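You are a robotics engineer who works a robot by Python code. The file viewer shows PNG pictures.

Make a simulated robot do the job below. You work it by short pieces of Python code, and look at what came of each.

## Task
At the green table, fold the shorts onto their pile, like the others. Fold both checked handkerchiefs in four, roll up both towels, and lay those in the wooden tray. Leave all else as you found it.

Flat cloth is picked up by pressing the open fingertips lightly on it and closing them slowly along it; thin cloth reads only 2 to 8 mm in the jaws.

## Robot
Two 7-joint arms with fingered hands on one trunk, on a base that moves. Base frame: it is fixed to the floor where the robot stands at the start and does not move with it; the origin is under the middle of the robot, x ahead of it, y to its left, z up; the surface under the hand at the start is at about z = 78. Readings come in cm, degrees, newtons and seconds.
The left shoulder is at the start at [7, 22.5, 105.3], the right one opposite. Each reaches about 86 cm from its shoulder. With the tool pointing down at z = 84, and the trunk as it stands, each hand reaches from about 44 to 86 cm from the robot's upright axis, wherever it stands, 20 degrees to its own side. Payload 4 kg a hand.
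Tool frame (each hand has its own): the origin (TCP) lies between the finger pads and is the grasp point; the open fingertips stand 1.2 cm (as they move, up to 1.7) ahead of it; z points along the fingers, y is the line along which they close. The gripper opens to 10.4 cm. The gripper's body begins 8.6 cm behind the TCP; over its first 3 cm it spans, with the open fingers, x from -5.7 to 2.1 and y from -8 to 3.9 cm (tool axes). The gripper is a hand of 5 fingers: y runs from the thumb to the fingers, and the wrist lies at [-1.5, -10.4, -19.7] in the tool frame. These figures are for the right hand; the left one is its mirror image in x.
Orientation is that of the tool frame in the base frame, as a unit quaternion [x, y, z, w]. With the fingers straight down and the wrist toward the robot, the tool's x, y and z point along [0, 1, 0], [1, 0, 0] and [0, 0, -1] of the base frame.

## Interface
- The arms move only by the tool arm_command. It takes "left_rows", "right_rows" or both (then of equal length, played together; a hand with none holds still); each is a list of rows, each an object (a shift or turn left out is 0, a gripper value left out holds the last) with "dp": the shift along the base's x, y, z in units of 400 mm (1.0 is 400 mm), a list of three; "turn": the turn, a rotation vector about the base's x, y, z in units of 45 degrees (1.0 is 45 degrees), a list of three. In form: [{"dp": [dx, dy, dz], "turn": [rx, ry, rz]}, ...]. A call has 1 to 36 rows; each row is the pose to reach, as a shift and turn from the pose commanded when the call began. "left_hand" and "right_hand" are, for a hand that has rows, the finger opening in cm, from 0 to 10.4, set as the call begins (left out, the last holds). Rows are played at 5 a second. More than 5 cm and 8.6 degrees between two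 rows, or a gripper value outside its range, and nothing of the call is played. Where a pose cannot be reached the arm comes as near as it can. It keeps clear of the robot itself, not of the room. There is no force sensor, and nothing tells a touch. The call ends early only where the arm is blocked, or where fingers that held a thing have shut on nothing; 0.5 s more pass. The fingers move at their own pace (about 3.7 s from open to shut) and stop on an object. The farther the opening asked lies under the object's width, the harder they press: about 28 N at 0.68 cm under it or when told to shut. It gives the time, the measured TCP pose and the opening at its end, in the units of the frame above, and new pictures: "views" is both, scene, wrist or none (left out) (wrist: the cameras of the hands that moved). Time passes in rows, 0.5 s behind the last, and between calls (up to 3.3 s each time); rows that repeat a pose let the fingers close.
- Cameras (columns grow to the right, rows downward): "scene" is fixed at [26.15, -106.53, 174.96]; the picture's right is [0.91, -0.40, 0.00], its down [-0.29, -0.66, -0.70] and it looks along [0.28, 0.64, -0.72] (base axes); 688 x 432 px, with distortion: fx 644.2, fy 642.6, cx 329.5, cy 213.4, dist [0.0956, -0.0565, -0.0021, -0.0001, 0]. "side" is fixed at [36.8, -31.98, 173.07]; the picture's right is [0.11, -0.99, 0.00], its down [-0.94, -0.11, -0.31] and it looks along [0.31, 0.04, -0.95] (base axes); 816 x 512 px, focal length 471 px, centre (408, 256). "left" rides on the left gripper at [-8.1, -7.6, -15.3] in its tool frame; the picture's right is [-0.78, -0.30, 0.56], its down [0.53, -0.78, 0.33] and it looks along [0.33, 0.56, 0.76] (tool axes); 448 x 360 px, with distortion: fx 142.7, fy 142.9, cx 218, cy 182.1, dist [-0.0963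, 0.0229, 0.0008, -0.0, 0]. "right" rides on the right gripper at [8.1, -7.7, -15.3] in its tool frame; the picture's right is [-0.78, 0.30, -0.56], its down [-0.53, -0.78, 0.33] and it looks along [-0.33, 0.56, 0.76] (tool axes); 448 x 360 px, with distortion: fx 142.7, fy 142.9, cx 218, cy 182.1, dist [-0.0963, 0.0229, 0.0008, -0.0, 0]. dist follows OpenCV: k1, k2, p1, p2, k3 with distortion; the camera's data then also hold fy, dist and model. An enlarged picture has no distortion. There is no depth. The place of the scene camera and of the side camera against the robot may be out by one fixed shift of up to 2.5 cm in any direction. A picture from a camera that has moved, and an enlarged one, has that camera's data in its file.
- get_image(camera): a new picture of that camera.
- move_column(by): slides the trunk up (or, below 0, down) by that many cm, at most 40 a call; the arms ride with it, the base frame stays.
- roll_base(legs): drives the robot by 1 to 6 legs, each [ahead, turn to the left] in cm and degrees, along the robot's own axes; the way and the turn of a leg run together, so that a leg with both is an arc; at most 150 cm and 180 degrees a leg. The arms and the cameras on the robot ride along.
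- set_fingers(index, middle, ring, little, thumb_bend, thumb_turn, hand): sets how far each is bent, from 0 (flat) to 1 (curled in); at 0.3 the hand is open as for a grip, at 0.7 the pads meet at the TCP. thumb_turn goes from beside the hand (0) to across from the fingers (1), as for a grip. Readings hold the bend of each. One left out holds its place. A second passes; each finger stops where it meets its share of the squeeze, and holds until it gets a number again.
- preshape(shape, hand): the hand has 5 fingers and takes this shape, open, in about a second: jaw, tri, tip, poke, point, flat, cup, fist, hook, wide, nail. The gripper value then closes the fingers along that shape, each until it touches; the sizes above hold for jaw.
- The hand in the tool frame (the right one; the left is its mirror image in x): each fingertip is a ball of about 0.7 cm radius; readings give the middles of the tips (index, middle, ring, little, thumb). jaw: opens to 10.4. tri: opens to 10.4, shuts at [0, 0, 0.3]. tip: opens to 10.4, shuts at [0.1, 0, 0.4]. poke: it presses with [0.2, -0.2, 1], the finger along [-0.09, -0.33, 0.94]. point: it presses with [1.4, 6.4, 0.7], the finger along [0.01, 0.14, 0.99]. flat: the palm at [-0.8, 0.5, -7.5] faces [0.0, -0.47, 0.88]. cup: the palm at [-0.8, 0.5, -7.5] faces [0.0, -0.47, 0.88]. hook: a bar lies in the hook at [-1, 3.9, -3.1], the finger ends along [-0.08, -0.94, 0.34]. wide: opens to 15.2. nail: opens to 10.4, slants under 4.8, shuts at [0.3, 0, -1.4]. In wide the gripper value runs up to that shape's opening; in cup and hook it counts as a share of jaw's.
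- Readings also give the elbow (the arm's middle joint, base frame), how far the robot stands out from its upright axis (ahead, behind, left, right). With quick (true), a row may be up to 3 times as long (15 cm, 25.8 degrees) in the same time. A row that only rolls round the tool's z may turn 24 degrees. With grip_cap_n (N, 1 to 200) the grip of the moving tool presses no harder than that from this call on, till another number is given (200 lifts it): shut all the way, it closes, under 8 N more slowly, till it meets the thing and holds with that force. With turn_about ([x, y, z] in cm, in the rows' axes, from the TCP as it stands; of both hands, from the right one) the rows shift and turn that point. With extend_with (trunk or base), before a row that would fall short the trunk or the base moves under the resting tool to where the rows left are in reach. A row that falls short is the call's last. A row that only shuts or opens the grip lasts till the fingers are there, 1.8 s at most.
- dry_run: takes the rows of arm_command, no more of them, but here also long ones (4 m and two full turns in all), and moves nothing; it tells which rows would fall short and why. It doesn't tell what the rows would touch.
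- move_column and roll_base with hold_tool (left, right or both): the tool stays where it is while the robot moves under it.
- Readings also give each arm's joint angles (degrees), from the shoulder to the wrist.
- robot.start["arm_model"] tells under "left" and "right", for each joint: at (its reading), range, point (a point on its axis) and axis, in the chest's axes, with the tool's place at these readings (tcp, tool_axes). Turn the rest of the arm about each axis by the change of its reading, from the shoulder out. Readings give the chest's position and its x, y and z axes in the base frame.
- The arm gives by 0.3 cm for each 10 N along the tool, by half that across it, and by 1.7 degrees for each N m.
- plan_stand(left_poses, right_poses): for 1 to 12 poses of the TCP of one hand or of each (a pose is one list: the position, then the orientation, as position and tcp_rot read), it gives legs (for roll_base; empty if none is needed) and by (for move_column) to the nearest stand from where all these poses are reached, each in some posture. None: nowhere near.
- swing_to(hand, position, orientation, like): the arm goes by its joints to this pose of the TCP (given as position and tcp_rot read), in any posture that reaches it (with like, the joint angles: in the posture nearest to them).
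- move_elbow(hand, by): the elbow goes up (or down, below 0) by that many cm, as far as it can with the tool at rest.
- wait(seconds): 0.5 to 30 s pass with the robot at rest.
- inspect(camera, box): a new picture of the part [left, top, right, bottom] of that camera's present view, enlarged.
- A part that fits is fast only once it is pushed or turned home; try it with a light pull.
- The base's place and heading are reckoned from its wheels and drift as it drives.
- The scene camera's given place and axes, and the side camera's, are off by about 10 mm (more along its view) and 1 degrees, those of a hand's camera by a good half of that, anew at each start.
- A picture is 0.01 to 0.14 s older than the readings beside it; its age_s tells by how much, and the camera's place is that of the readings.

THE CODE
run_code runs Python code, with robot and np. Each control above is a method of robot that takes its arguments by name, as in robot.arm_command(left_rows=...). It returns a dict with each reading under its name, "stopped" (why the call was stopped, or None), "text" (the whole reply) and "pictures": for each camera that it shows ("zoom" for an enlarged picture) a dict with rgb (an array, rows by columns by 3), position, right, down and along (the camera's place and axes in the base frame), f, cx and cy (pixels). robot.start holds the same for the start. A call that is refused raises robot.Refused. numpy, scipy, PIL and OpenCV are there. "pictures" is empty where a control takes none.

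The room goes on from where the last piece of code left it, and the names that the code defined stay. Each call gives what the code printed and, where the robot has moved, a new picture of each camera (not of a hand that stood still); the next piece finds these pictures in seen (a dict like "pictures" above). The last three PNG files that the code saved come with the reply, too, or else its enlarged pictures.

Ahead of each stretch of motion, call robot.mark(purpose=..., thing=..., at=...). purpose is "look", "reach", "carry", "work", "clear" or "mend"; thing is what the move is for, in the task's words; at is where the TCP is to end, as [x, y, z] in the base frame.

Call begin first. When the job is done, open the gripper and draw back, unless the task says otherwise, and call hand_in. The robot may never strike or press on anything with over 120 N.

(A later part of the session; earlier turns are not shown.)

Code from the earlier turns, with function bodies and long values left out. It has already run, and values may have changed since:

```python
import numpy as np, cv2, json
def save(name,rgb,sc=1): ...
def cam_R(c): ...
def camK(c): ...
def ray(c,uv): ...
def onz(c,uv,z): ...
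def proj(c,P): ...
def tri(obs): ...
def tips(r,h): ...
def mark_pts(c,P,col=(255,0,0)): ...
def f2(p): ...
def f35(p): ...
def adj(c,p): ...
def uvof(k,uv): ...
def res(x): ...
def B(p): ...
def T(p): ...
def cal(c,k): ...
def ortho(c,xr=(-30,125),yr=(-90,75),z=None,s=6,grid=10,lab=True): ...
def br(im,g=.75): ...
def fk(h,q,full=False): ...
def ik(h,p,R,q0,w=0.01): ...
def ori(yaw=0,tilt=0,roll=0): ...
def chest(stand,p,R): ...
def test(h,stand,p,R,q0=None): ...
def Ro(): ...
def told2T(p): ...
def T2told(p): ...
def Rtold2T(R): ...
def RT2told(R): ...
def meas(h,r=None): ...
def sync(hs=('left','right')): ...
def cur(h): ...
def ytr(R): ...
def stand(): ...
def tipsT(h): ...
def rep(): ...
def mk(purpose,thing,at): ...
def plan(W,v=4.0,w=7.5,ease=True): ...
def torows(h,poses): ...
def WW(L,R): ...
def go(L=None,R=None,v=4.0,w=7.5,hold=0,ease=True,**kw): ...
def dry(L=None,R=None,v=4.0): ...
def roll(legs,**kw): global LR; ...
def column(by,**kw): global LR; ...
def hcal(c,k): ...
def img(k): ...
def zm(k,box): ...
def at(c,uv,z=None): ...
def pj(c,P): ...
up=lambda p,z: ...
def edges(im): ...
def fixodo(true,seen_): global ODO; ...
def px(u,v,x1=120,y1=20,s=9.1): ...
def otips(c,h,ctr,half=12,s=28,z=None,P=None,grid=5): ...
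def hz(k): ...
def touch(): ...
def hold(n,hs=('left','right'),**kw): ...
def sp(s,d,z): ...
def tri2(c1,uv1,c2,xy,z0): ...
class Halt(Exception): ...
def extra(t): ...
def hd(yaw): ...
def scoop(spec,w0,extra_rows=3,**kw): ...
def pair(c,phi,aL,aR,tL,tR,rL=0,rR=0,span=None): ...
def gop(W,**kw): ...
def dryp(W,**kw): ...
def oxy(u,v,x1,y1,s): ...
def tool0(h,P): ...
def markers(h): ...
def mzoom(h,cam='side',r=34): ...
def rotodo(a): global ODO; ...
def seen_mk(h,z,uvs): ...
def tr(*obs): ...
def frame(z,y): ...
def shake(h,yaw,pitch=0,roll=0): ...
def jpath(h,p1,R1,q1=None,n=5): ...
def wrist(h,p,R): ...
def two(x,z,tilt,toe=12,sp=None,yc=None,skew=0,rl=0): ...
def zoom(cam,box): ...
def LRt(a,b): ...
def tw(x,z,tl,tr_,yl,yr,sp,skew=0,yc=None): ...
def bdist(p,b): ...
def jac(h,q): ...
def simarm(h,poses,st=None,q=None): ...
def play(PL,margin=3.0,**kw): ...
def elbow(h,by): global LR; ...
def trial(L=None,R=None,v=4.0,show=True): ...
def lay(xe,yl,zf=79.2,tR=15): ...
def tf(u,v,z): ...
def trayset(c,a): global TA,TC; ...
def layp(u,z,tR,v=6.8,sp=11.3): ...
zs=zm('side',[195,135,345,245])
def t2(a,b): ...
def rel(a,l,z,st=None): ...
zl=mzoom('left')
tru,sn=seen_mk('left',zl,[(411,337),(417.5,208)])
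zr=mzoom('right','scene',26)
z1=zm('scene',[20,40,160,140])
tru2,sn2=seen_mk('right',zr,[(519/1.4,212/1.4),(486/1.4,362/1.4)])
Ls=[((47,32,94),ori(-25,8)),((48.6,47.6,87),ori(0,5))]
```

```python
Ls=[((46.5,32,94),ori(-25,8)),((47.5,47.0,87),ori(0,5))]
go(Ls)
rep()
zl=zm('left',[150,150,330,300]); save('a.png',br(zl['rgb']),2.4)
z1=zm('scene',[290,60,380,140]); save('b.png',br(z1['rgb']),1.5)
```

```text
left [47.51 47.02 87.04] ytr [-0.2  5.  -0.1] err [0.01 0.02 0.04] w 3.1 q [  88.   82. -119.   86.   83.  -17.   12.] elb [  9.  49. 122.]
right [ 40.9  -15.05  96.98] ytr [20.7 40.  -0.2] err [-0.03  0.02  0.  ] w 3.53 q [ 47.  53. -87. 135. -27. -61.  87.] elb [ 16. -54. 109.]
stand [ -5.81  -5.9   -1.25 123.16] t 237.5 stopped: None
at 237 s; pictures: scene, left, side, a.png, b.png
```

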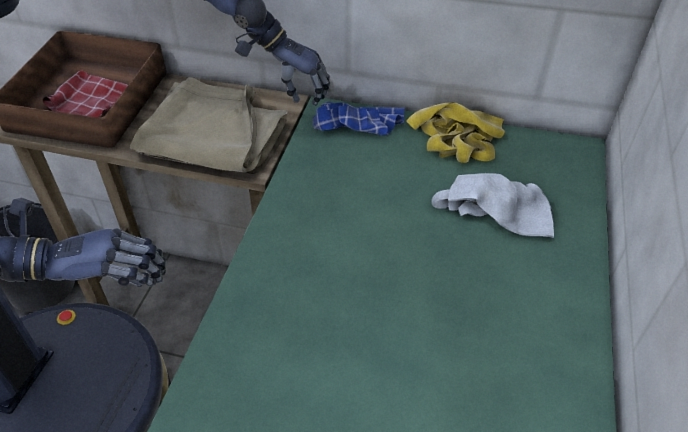

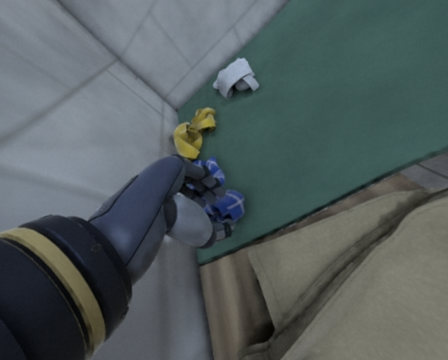

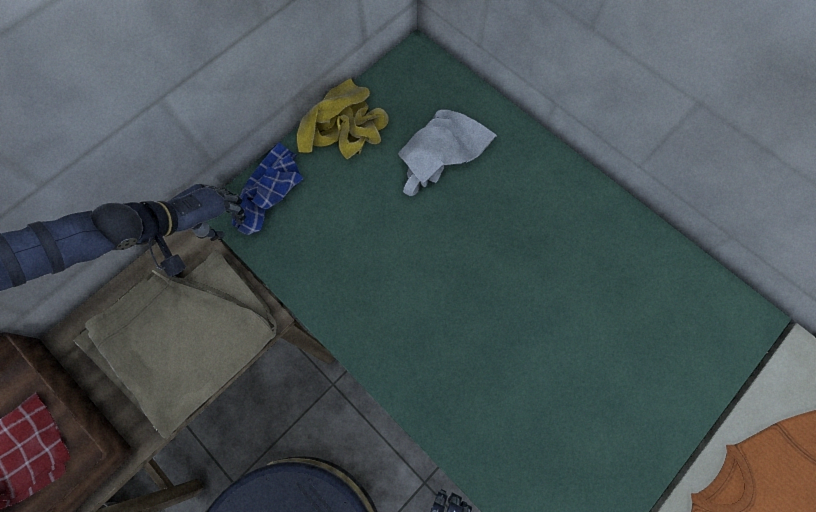

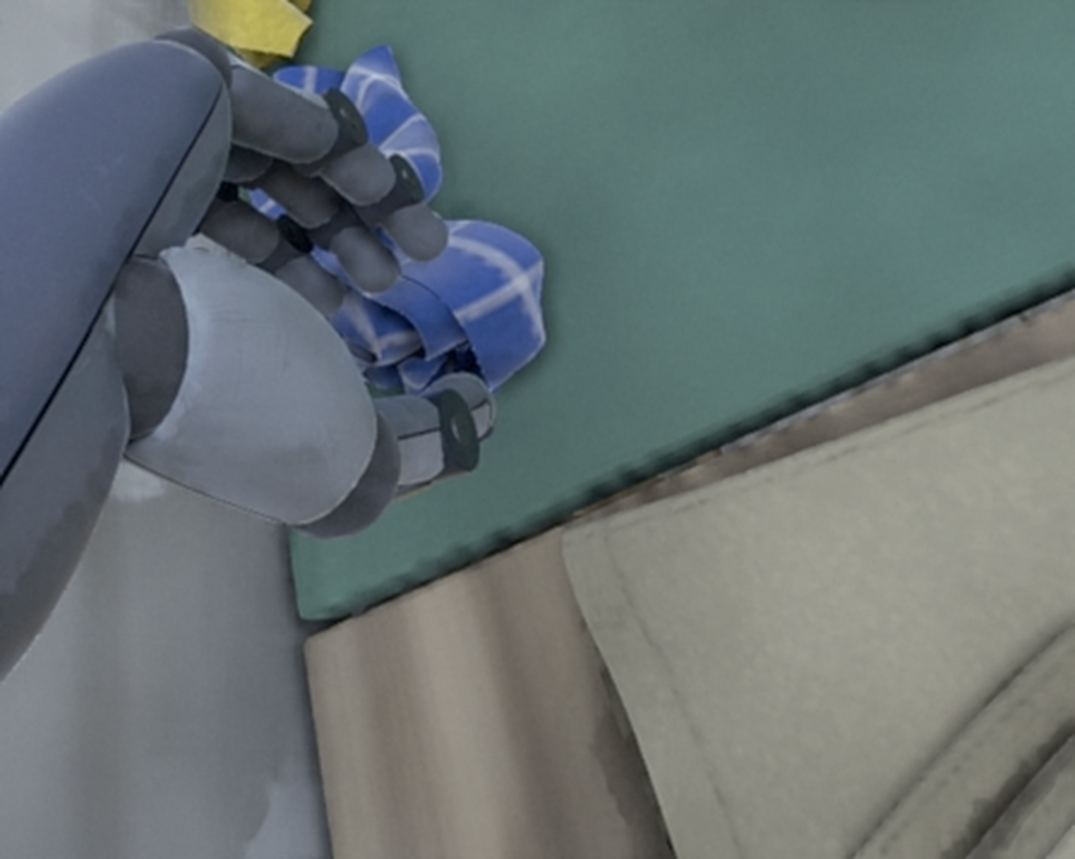

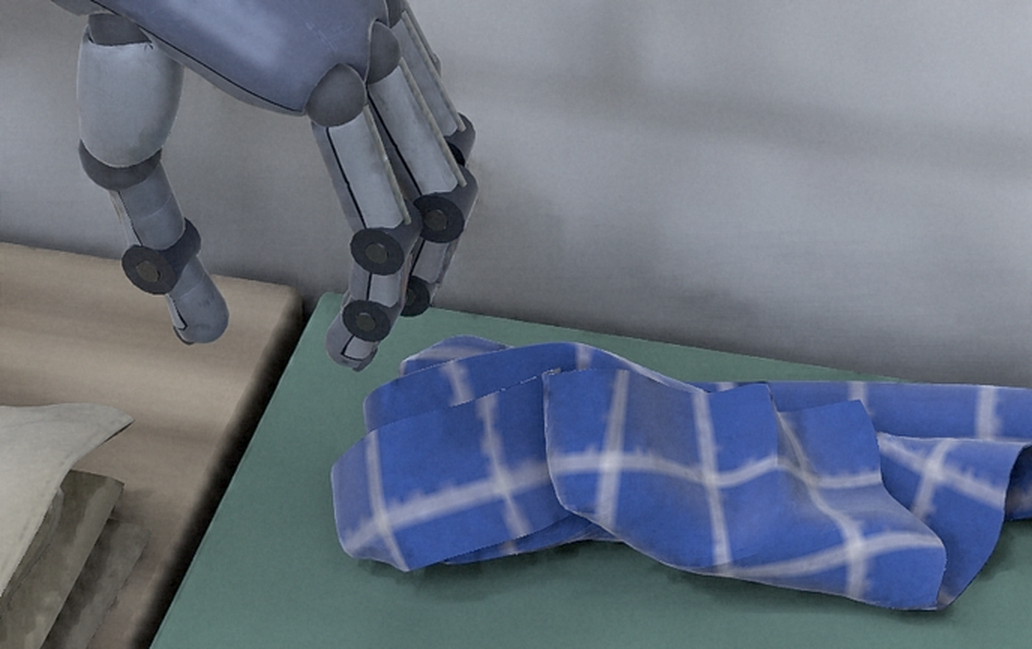

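```python
def t3(a,b): return tr((zl,(a[0]/2.4,a[1]/2.4)),(zs,(b[0]/1.5,b[1]/1.5)))
print('B');t3((492,393),(387,665))
print('line7 edge');t3((459,318),(415,620))
print('cross');t3((526,284),(492,663))
print('lip side');t3((545,340),(462,697))
print('layer2 tip');t3((426,358),(368,602))
print('layer3 tip');t3((376,363),(350,548))
print(tipsT('left'))
```

```text
B
[48.21 49.36 79.6 ] [0.11 0.11]
line7 edge
[49.66 48.34 82.36] [0.1 0.1]
cross
[50.43 46.46 80.76] [0.14 0.14]
lip side
[49.13 47.1  79.21] [0.13 0.13]
layer2 tip
[49.06 49.87 82.29] [0.07 0.07]
layer3 tip
[49.8  51.68 82.28] [0.04 0.04]
[[49.75 46.39 86.82]
 [49.71 48.14 86.79]
 [49.88 49.76 87.24]
 [49.84 51.35 88.46]
 [45.27 47.04 86.47]]
at 237 s; pictures: none, as the robot has not moved
```

```python
go([((49.1,47.3,84),ori(12,3)),((49.35,47.4,81.2),ori(15,2))],v=2.5)
z1=zm('scene',[295,75,365,140]); save('a.png',br(z1['rgb']),1.5)
zl=zm('left',[170,160,290,260]); save('b.png',br(zl['rgb']),2)
rep()
```

```text
left [49.35 47.36 81.18] ytr [14.8  2.1 -0.1] err [-0.   -0.04 -0.02] w 3.1 q [  76.   73. -115.   79.   50.  -20.   59.] elb [ 14.  47. 120.]
right [ 40.95 -15.03  96.96] ytr [20.7 40.  -0.2] err [ 0.01  0.05 -0.02] w 3.53 q [ 47.  53. -87. 135. -27. -61.  87.] elb [ 16. -54. 109.]
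stand [ -5.76  -5.88  -1.25 123.16] t 238.6 stopped: None
at 239 s; pictures: scene, left, side, a.png, b.png
```

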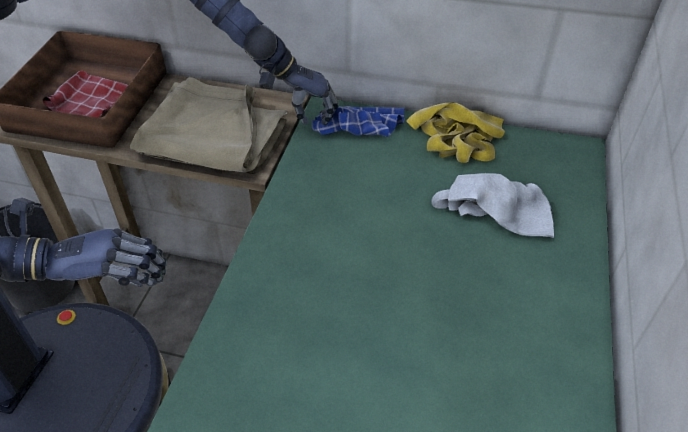

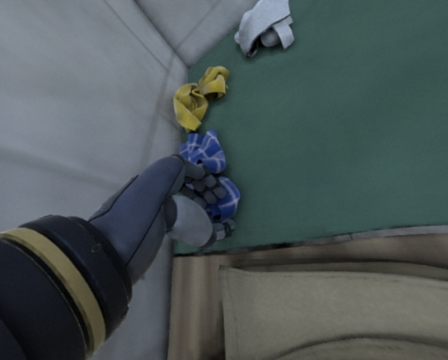

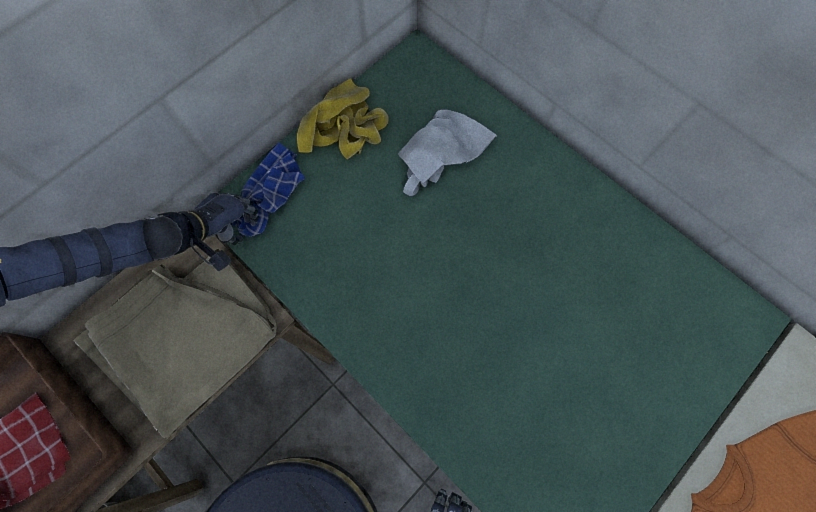

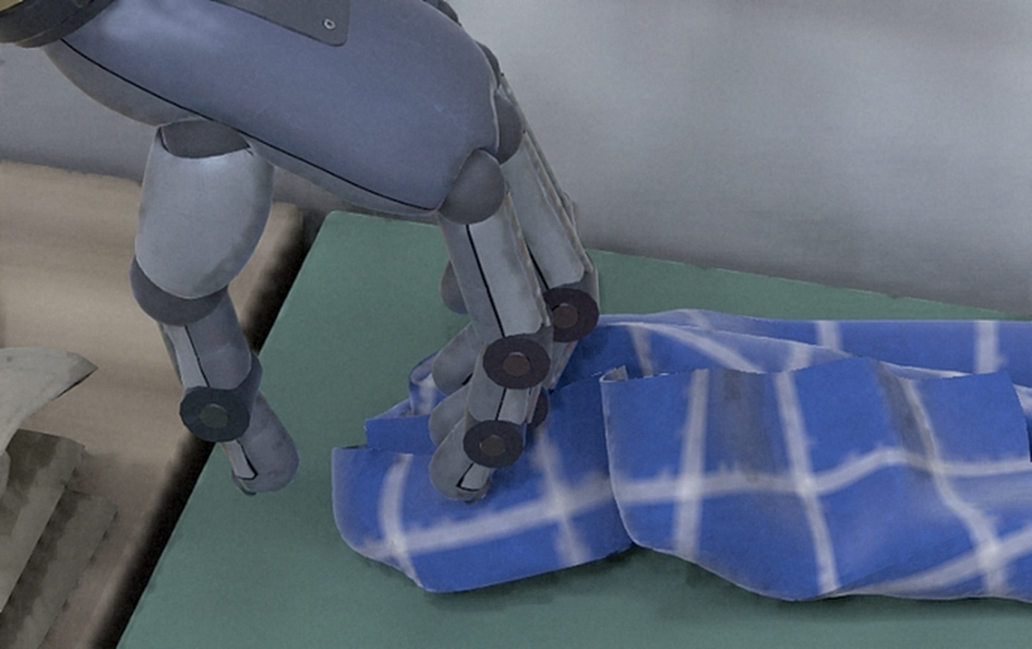

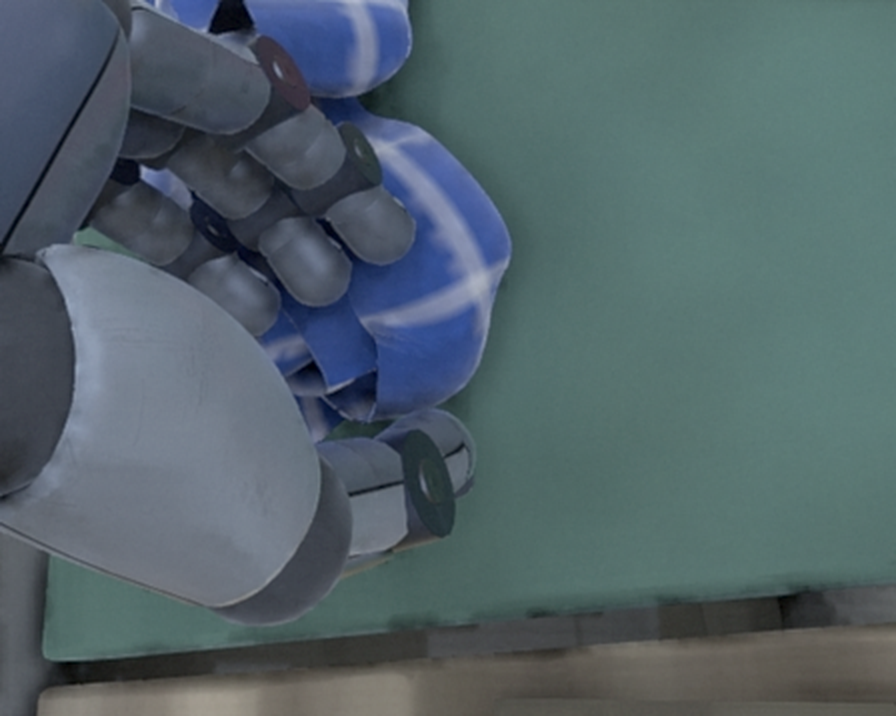

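```python
p=np.array([49.3,47.0,80.35]); Rg=ori(15,2)
go([(p,Rg)],v=.6)
hold(6,hs=('left',),lh=0)
mk('carry','blue handkerchief',(48,8,119))
go([(p+[0,-1,4],Rg),(p+[0,-4,9],ori(10,6))],v=2.5)
z1=zm('scene',[280,50,400,150]); save('a.png',br(z1['rgb']),1.7)
zl=zm('left',[150,130,330,300]); save('b.png',br(zl['rgb']),2)
rep()
```

```text
left [49.23 43.04 89.37] ytr [10.   5.9 -0.3] err [-0.07  0.04  0.02] w 0.0 q [  83.   81. -109.   95.   48.  -30.   54.] elb [ 10.  49. 122.]
right [ 40.91 -15.03  96.98] ytr [20.7 40.  -0.2] err [-0.02  0.05  0.  ] w 3.53 q [ 47.  53. -87. 135. -27. -61.  87.] elb [ 16. -54. 109.]
stand [ -5.8   -5.88  -1.25 123.16] t 244.2 stopped: None
at 245 s; pictures: scene, left, side, a.png, b.png
```

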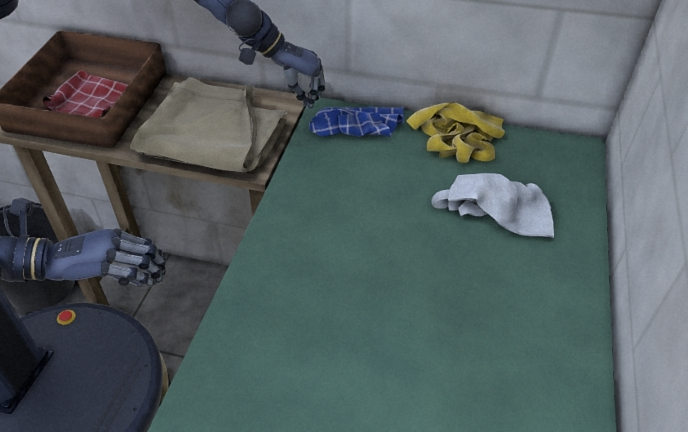

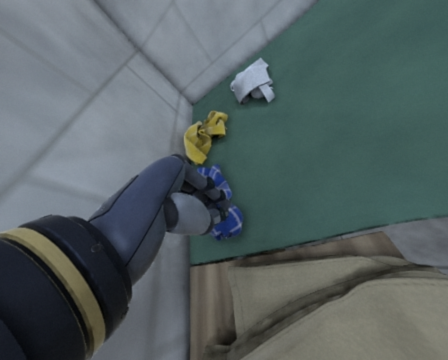

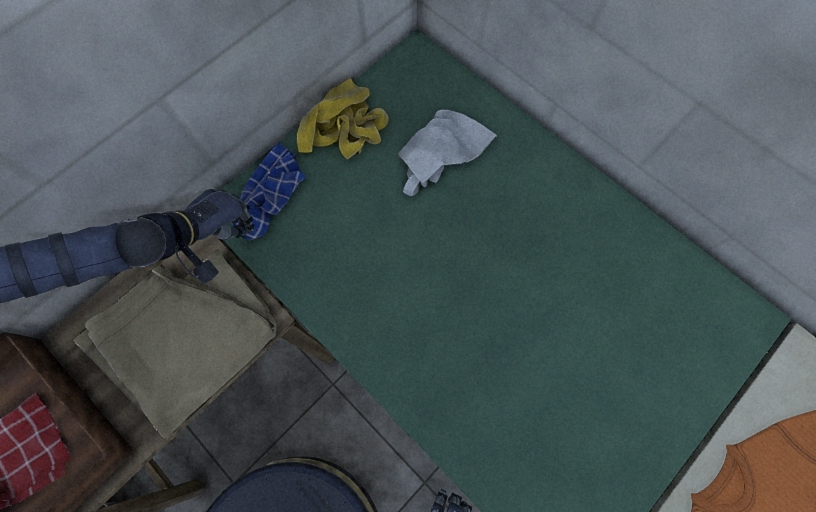

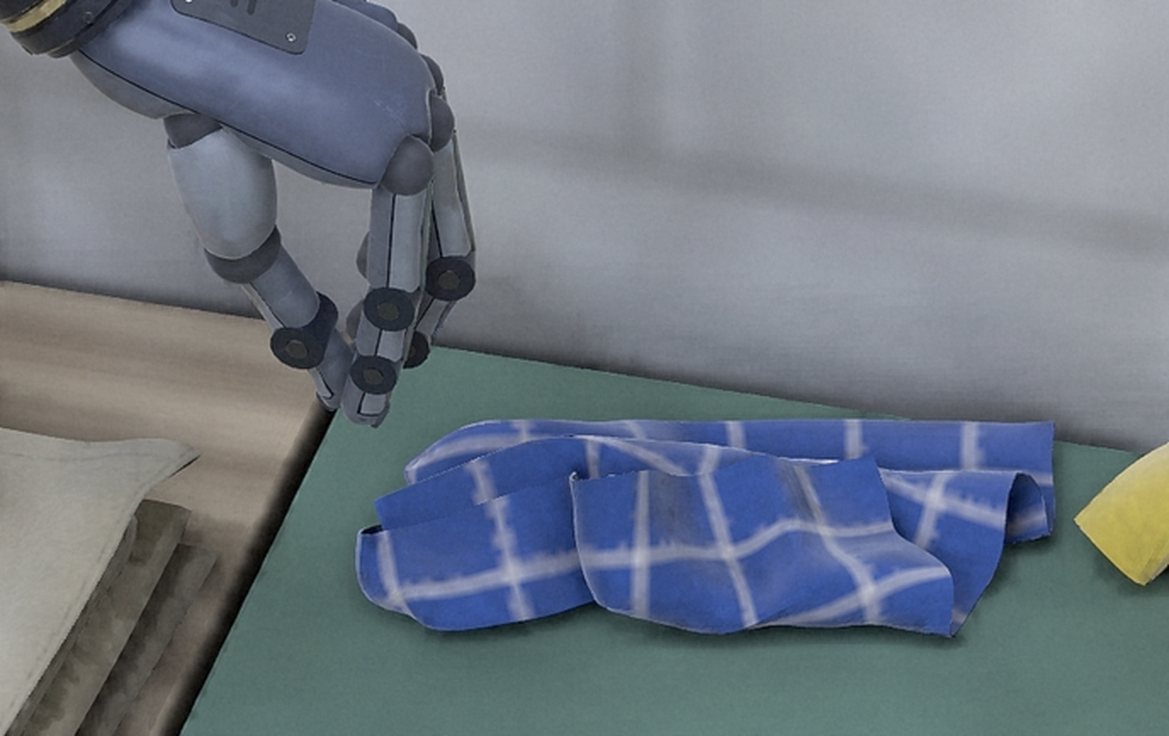

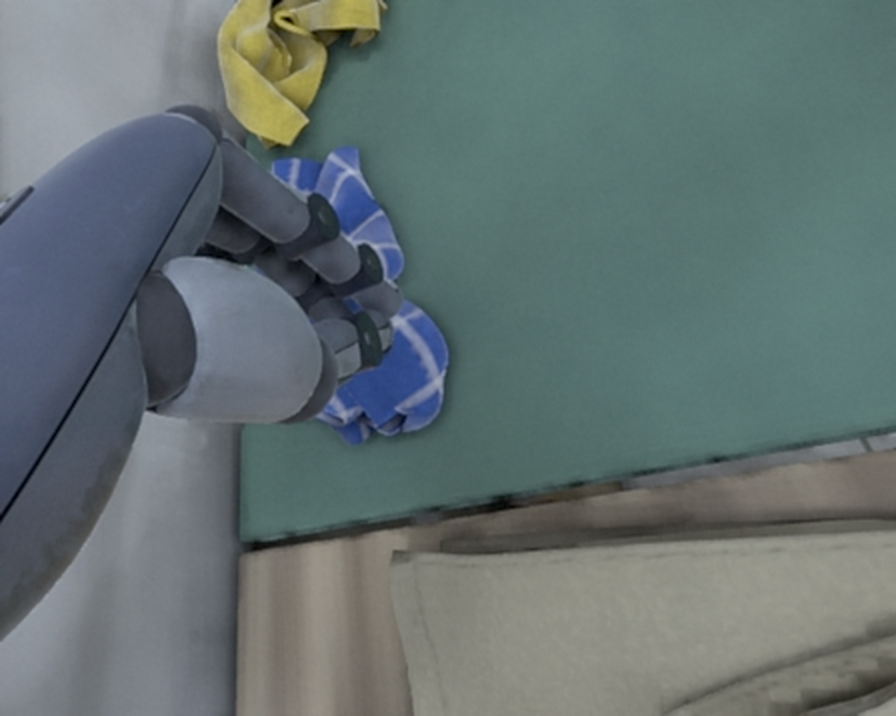

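```python
z1=zm('scene',[302,100,342,142]); save('a.png',br(z1['rgb']),1.5)
zl=zm('left',[195,195,265,255]); save('b.png',br(zl['rgb']),2)
z4=zm('side',[225,205,280,250])
save('c.png',np.hstack([ortho(c_,(44,56),(42,54),z=79.8,s=44,grid=2) for c_ in (z1,zl,z4)]))
```

```text
at 245 s; pictures: a.png, b.png, c.png
```

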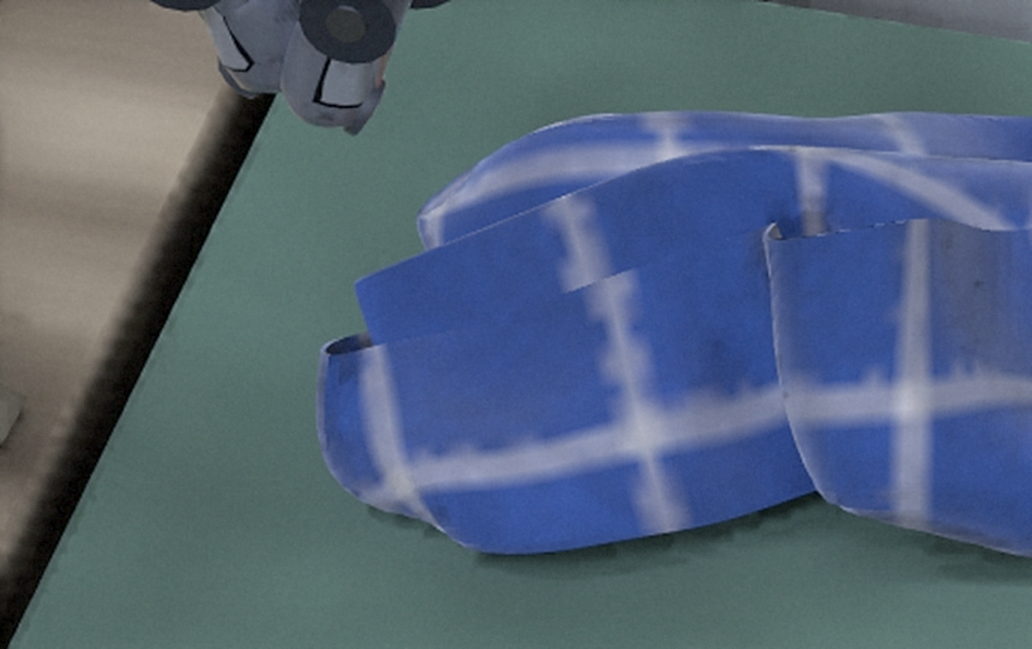

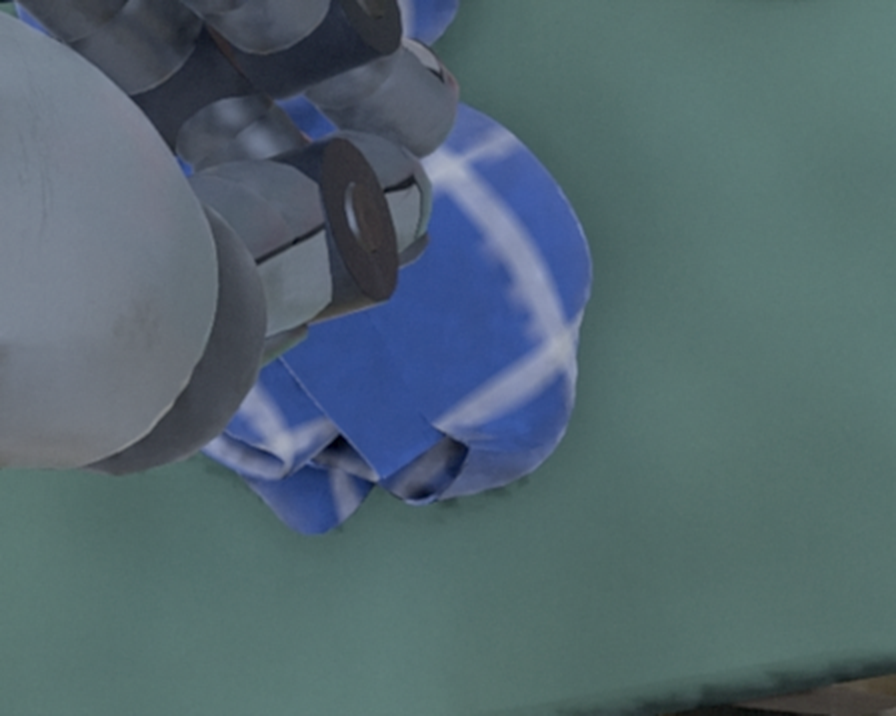

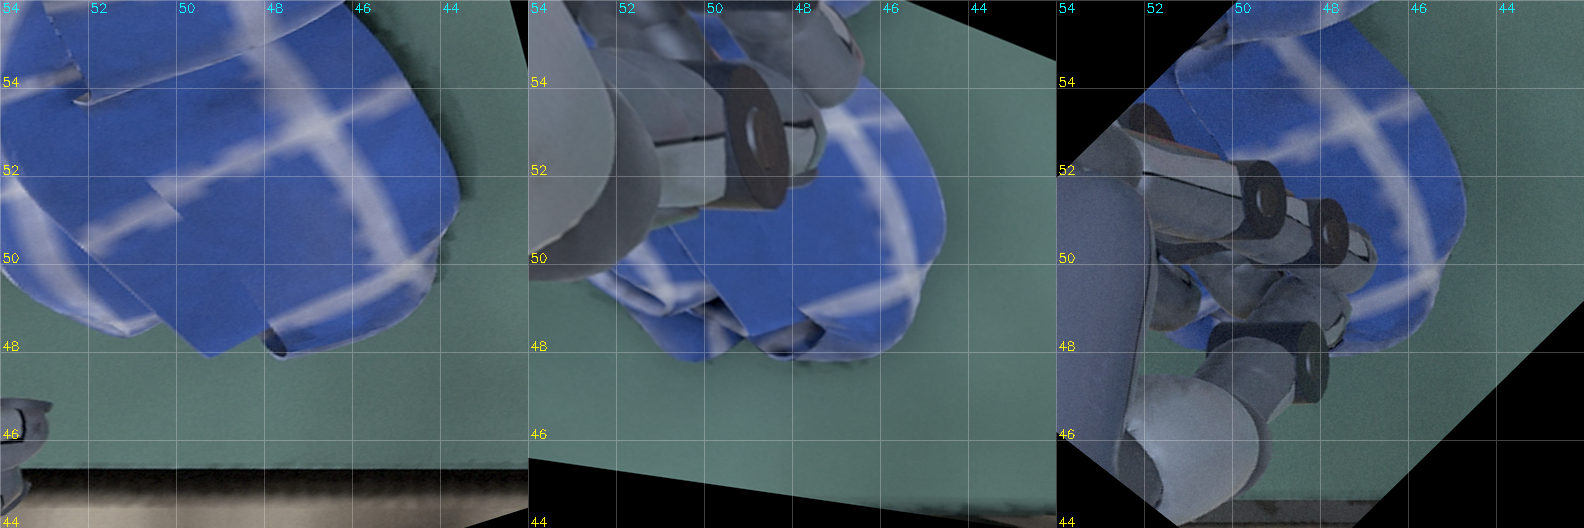

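```python
mk('mend','blue handkerchief',(48.6,46.4,79.2))
p=np.array([48.7,46.4,79.2]); Rg=ori(15,0)
go([(p+[0,-.5,5],ori(14,2)),(p+[0,0,2.5],Rg),(p,Rg)],v=1.4,lh=3.0)
hold(6,hs=('left',),lh=0); rep()
mk('carry','blue handkerchief',(48,8,119))
go([(p+[0,-1,4],Rg),(p+[0,-4,10],ori(10,6))],v=2.5)
z1=zm('scene',[280,50,400,150]); save('a.png',br(z1['rgb']),1.7)
zl=zm('left',[150,130,330,300]); save('b.png',br(zl['rgb']),2)
```

```text
left [48.79 46.25 79.5 ] ytr [15.1  0.4 -0.1] err [ 0.09 -0.15  0.3 ] w 0.0 q [  74.   71. -114.   78.   50.  -21.   61.] elb [ 14.  47. 119.]
right [ 40.86 -15.11  97.  ] ytr [20.7 40.2 -0.1] err [-0.07 -0.03  0.02] w 3.53 q [ 47.  53. -87. 135. -27. -61.  87.] elb [ 16. -54. 109.]
stand [ -5.87  -5.98  -1.25 123.17] t 249.9 stopped: None
at 252 s; pictures: scene, left, side, a.png, b.png
```

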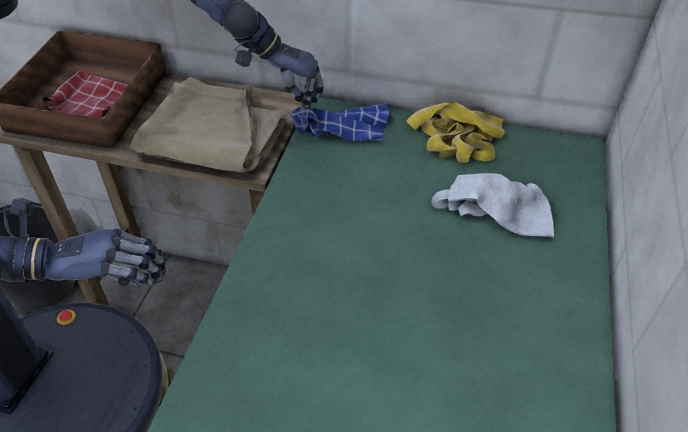

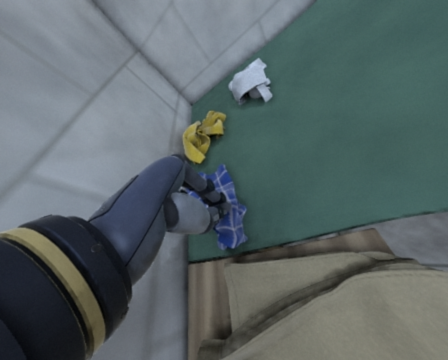

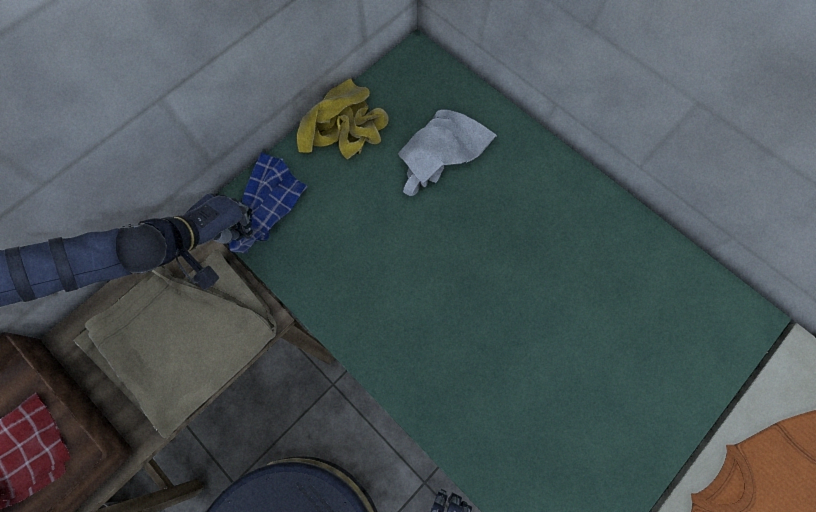

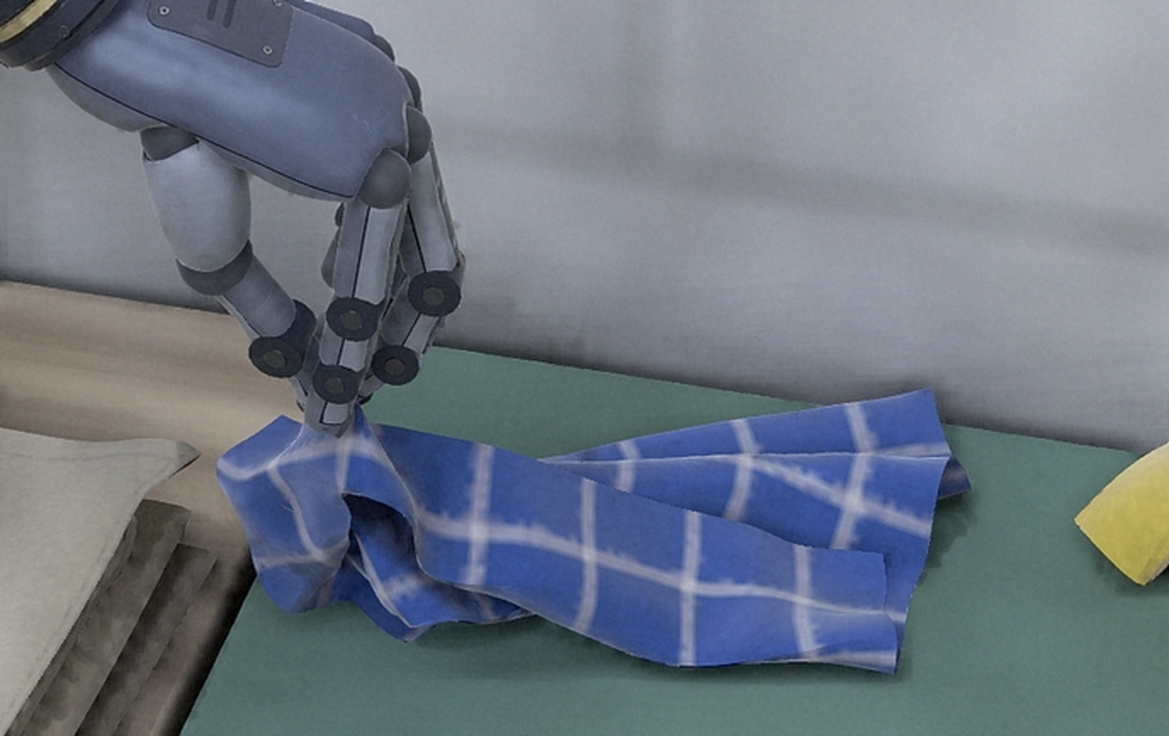

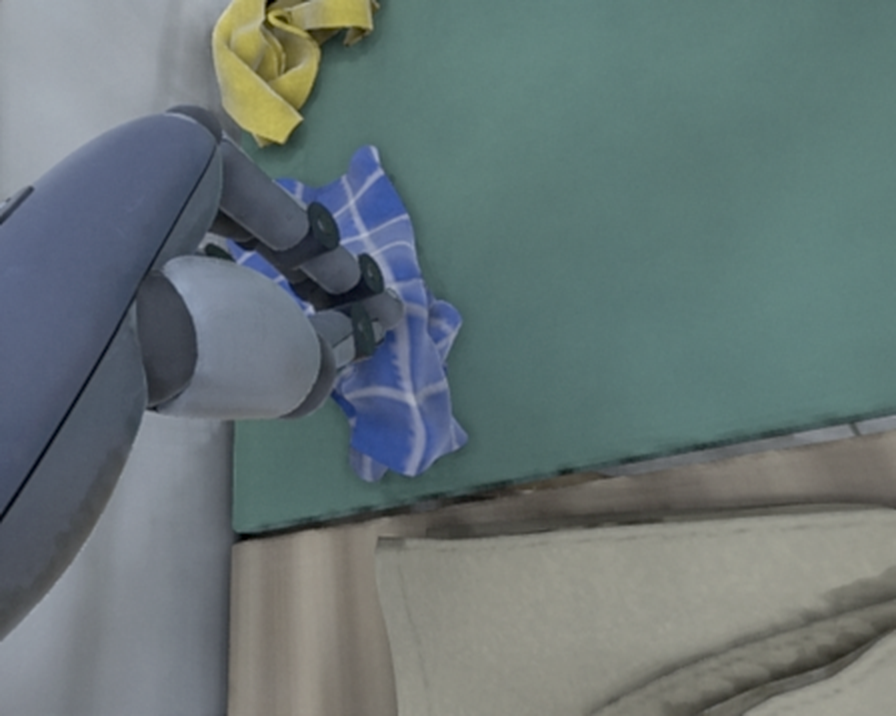

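```python
Ls=[((52,36,100),ori(0,15)),((54,22,111),ori(-15,32)),((53,6,116),ori(-25,45))]
if trial(Ls): go(Ls,v=3.2)
rep()
z1=zm('scene',[150,20,390,260]); save('a.png',br(z1['rgb']),1.7)
zr=zm('right',[0,0,260,230]); save('b.png',br(zr['rgb']),2)
```

```text
13 rows: every row is in reach
    left [ 87.  61. -88. 126.  11. -42.  81.] [ 20.  44. 122.] (np.float64(5.2), 'elbow/wallL', 3)
left [ 53.03   6.   116.03] ytr [-25.1  45.1   0. ] err [0.03 0.   0.03] w 0.0 q [ 89.  61. -90. 126.  10. -42.  82.] elb [ 20.  44. 123.]
right [ 40.92 -15.03  96.97] ytr [20.7 40.  -0.2] err [-0.02  0.05 -0.01] w 3.53 q [ 47.  53. -87. 135. -27. -60.  87.] elb [ 16. -54. 109.]
stand [ -5.8   -5.88  -1.25 123.24] t 255.4 stopped: None
at 256 s; pictures: scene, left, side, a.png, b.png
```

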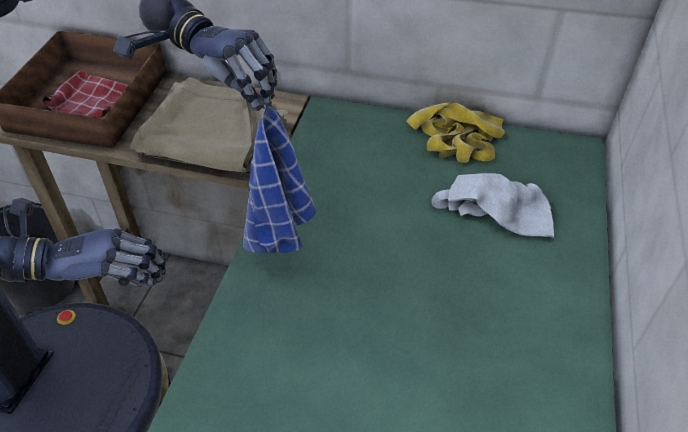

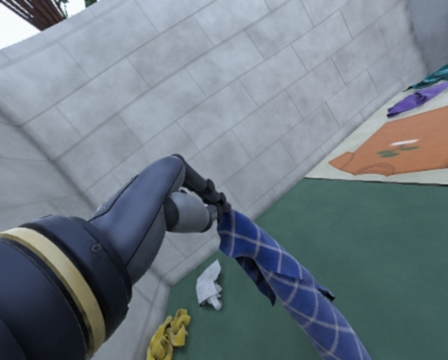

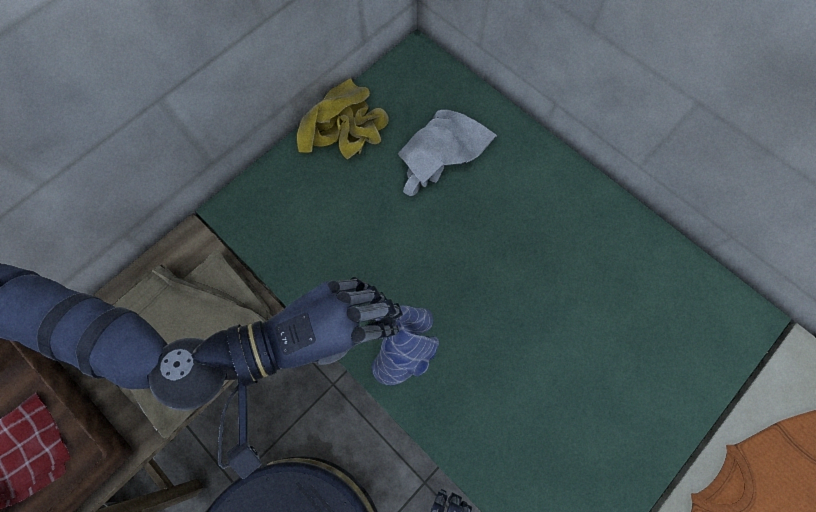

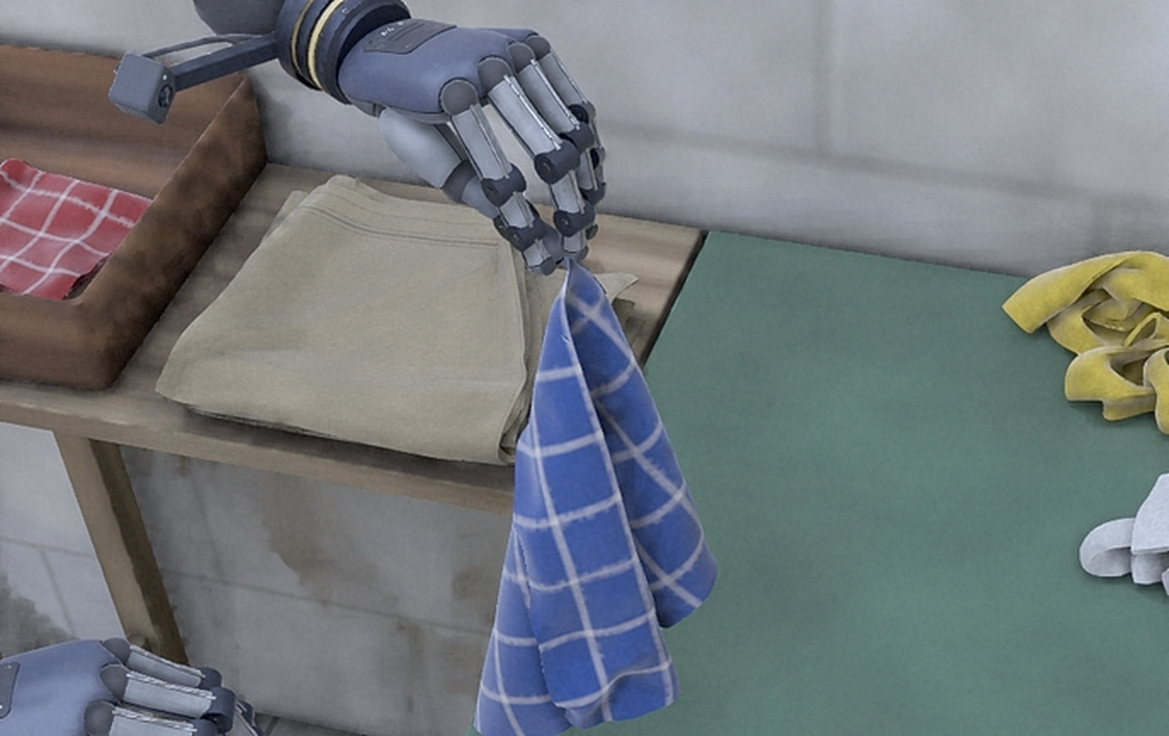

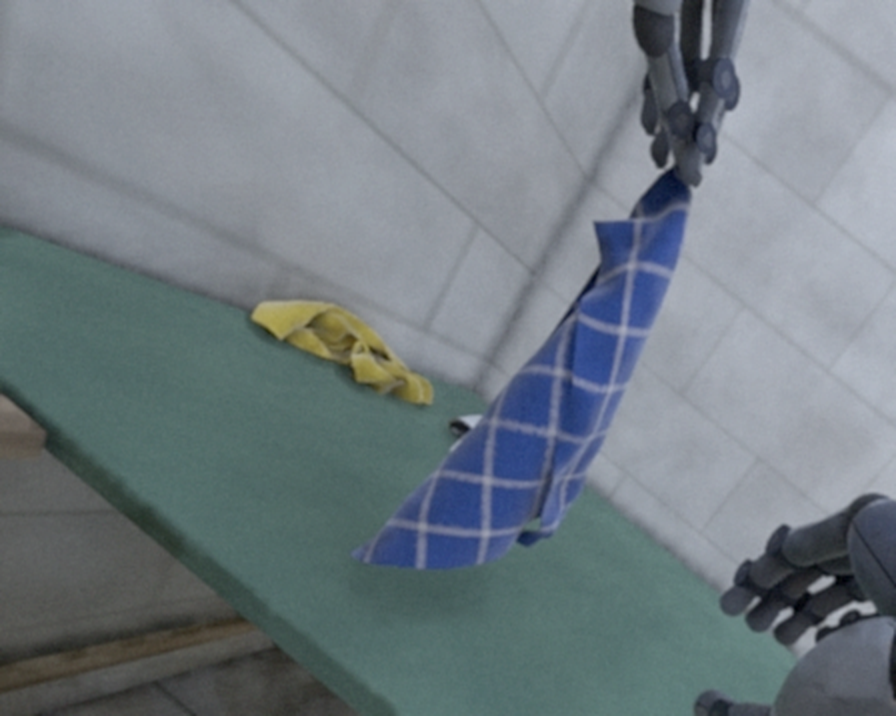

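```python
z1=zm('scene',[215,150,345,270]); zr=zm('right',[85,50,215,200]); z4=zm('side',[350,290,470,400]); zl=zm('left',[190,190,400,360])
save('a.png',br(z1['rgb']),1.6); save('b.png',np.hstack([br(zr['rgb']),br(zl['rgb'])]),1.8); save('c.png',br(z4['rgb']),1.3)
```

```text
at 259 s; pictures: a.png, b.png, c.png
```

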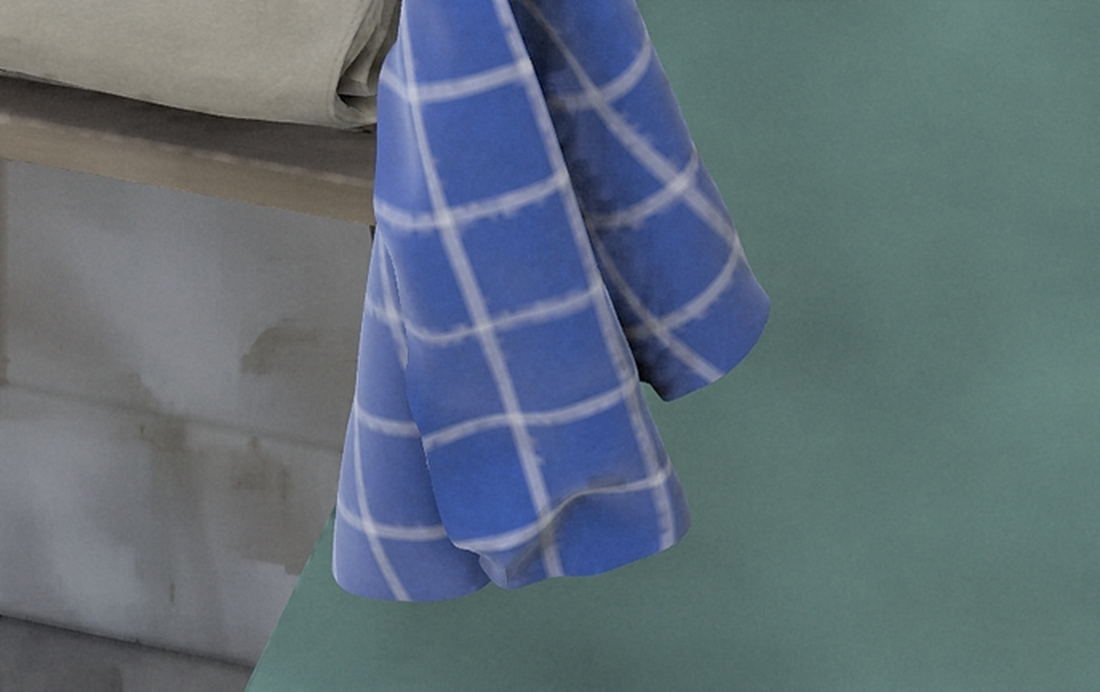

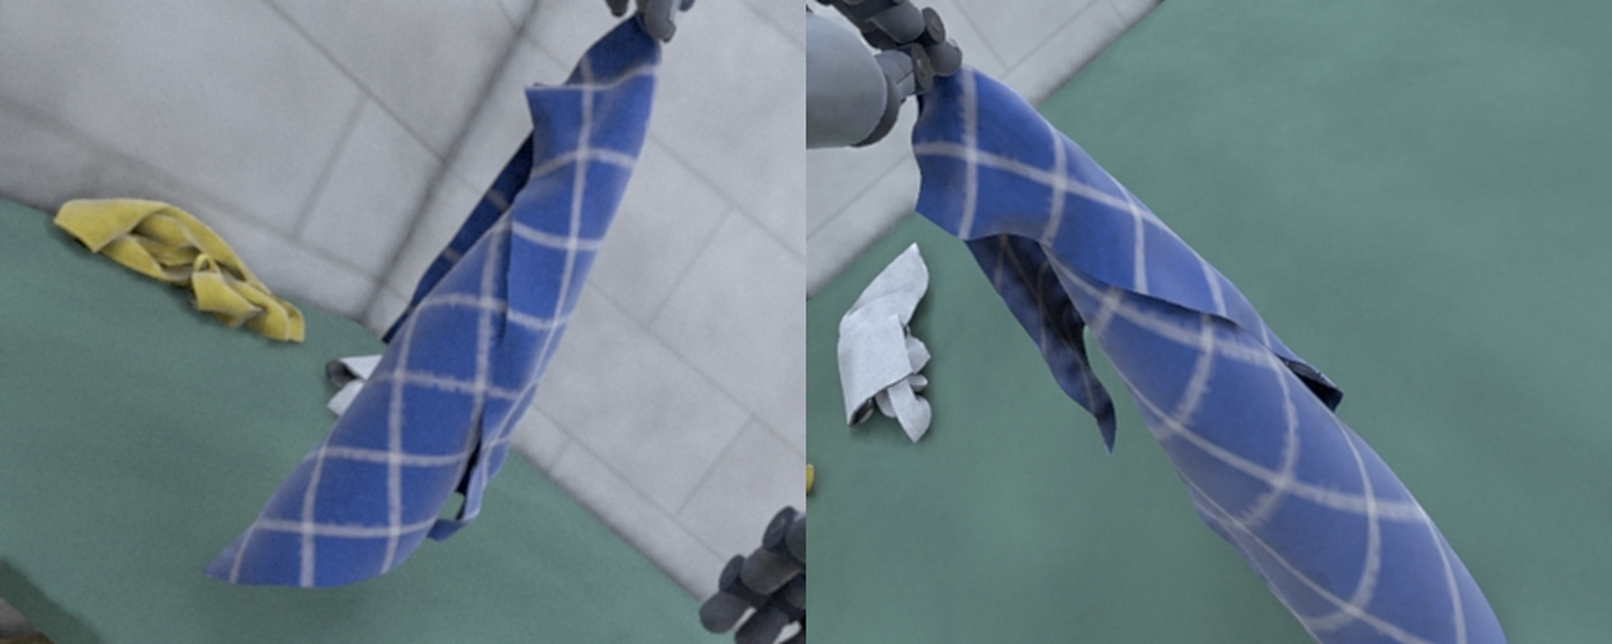

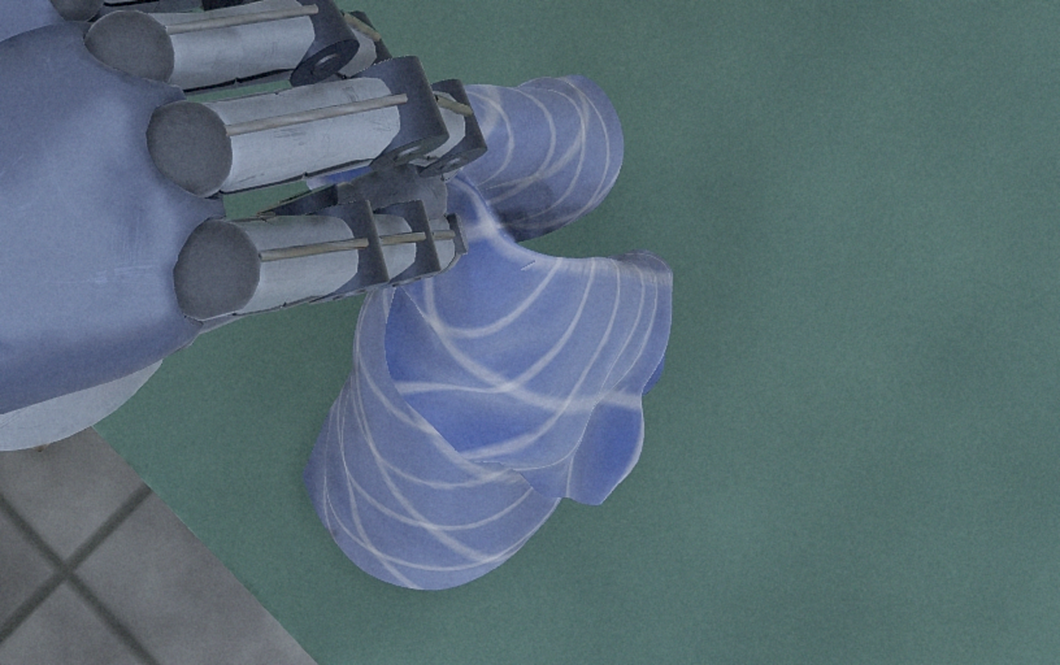

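```python
k=1.8
print('B');tr((zr,(527/k,87/k)),(zl,((917-806)/k,210/k)))
print('D?');tr((z1,(500/1.6,587/1.6)),(z4,(600/1.3,503/1.3)))
print('D edge line7');tr((z1,(455/1.6,545/1.6)),(z4,(566/1.3,497/1.3)))
print('D zr');tr((z1,(500/1.6,587/1.6)),(zr,(436/k,540/k)))
print('cross');tr((z1,(545/1.6,525/1.6)),(z4,(640/1.3,402/1.3)))
print('diag'); print(at(zr,(205/k,572/k),84),at(zr,(205/k,572/k),82)); tr((zr,(205/k,572/k)),(z4,(305/1.3,478/1.3)))
z1b=zm('scene',[250,225,310,265]); zrb=zm('right',[135,145,185,190]); z4b=zm('side',[395,335,450,385])
save('a.png',br(z1b['rgb']),1.4); save('b.png',br(zrb['rgb']),1.8); save('c.png',br(z4b['rgb']),1.2)
```

```text
B
[ 54.86  10.28 110.66] [0.09 0.09]
D?
[54.13  0.81 87.69] [0.58 0.58]
D edge line7
[53.06  1.34 88.93] [0.12 0.12]
D zr
[54.57  1.25 87.59] [0.03 0.03]
cross
[56.16  1.51 90.63] [0.03 0.03]
diag
[45.14  5.12 84.  ] [47.33  6.94 82.  ]
[48.29  7.88 81.07] [0.11 0.11]
at 259 s; pictures: a.png, b.png, c.png
```

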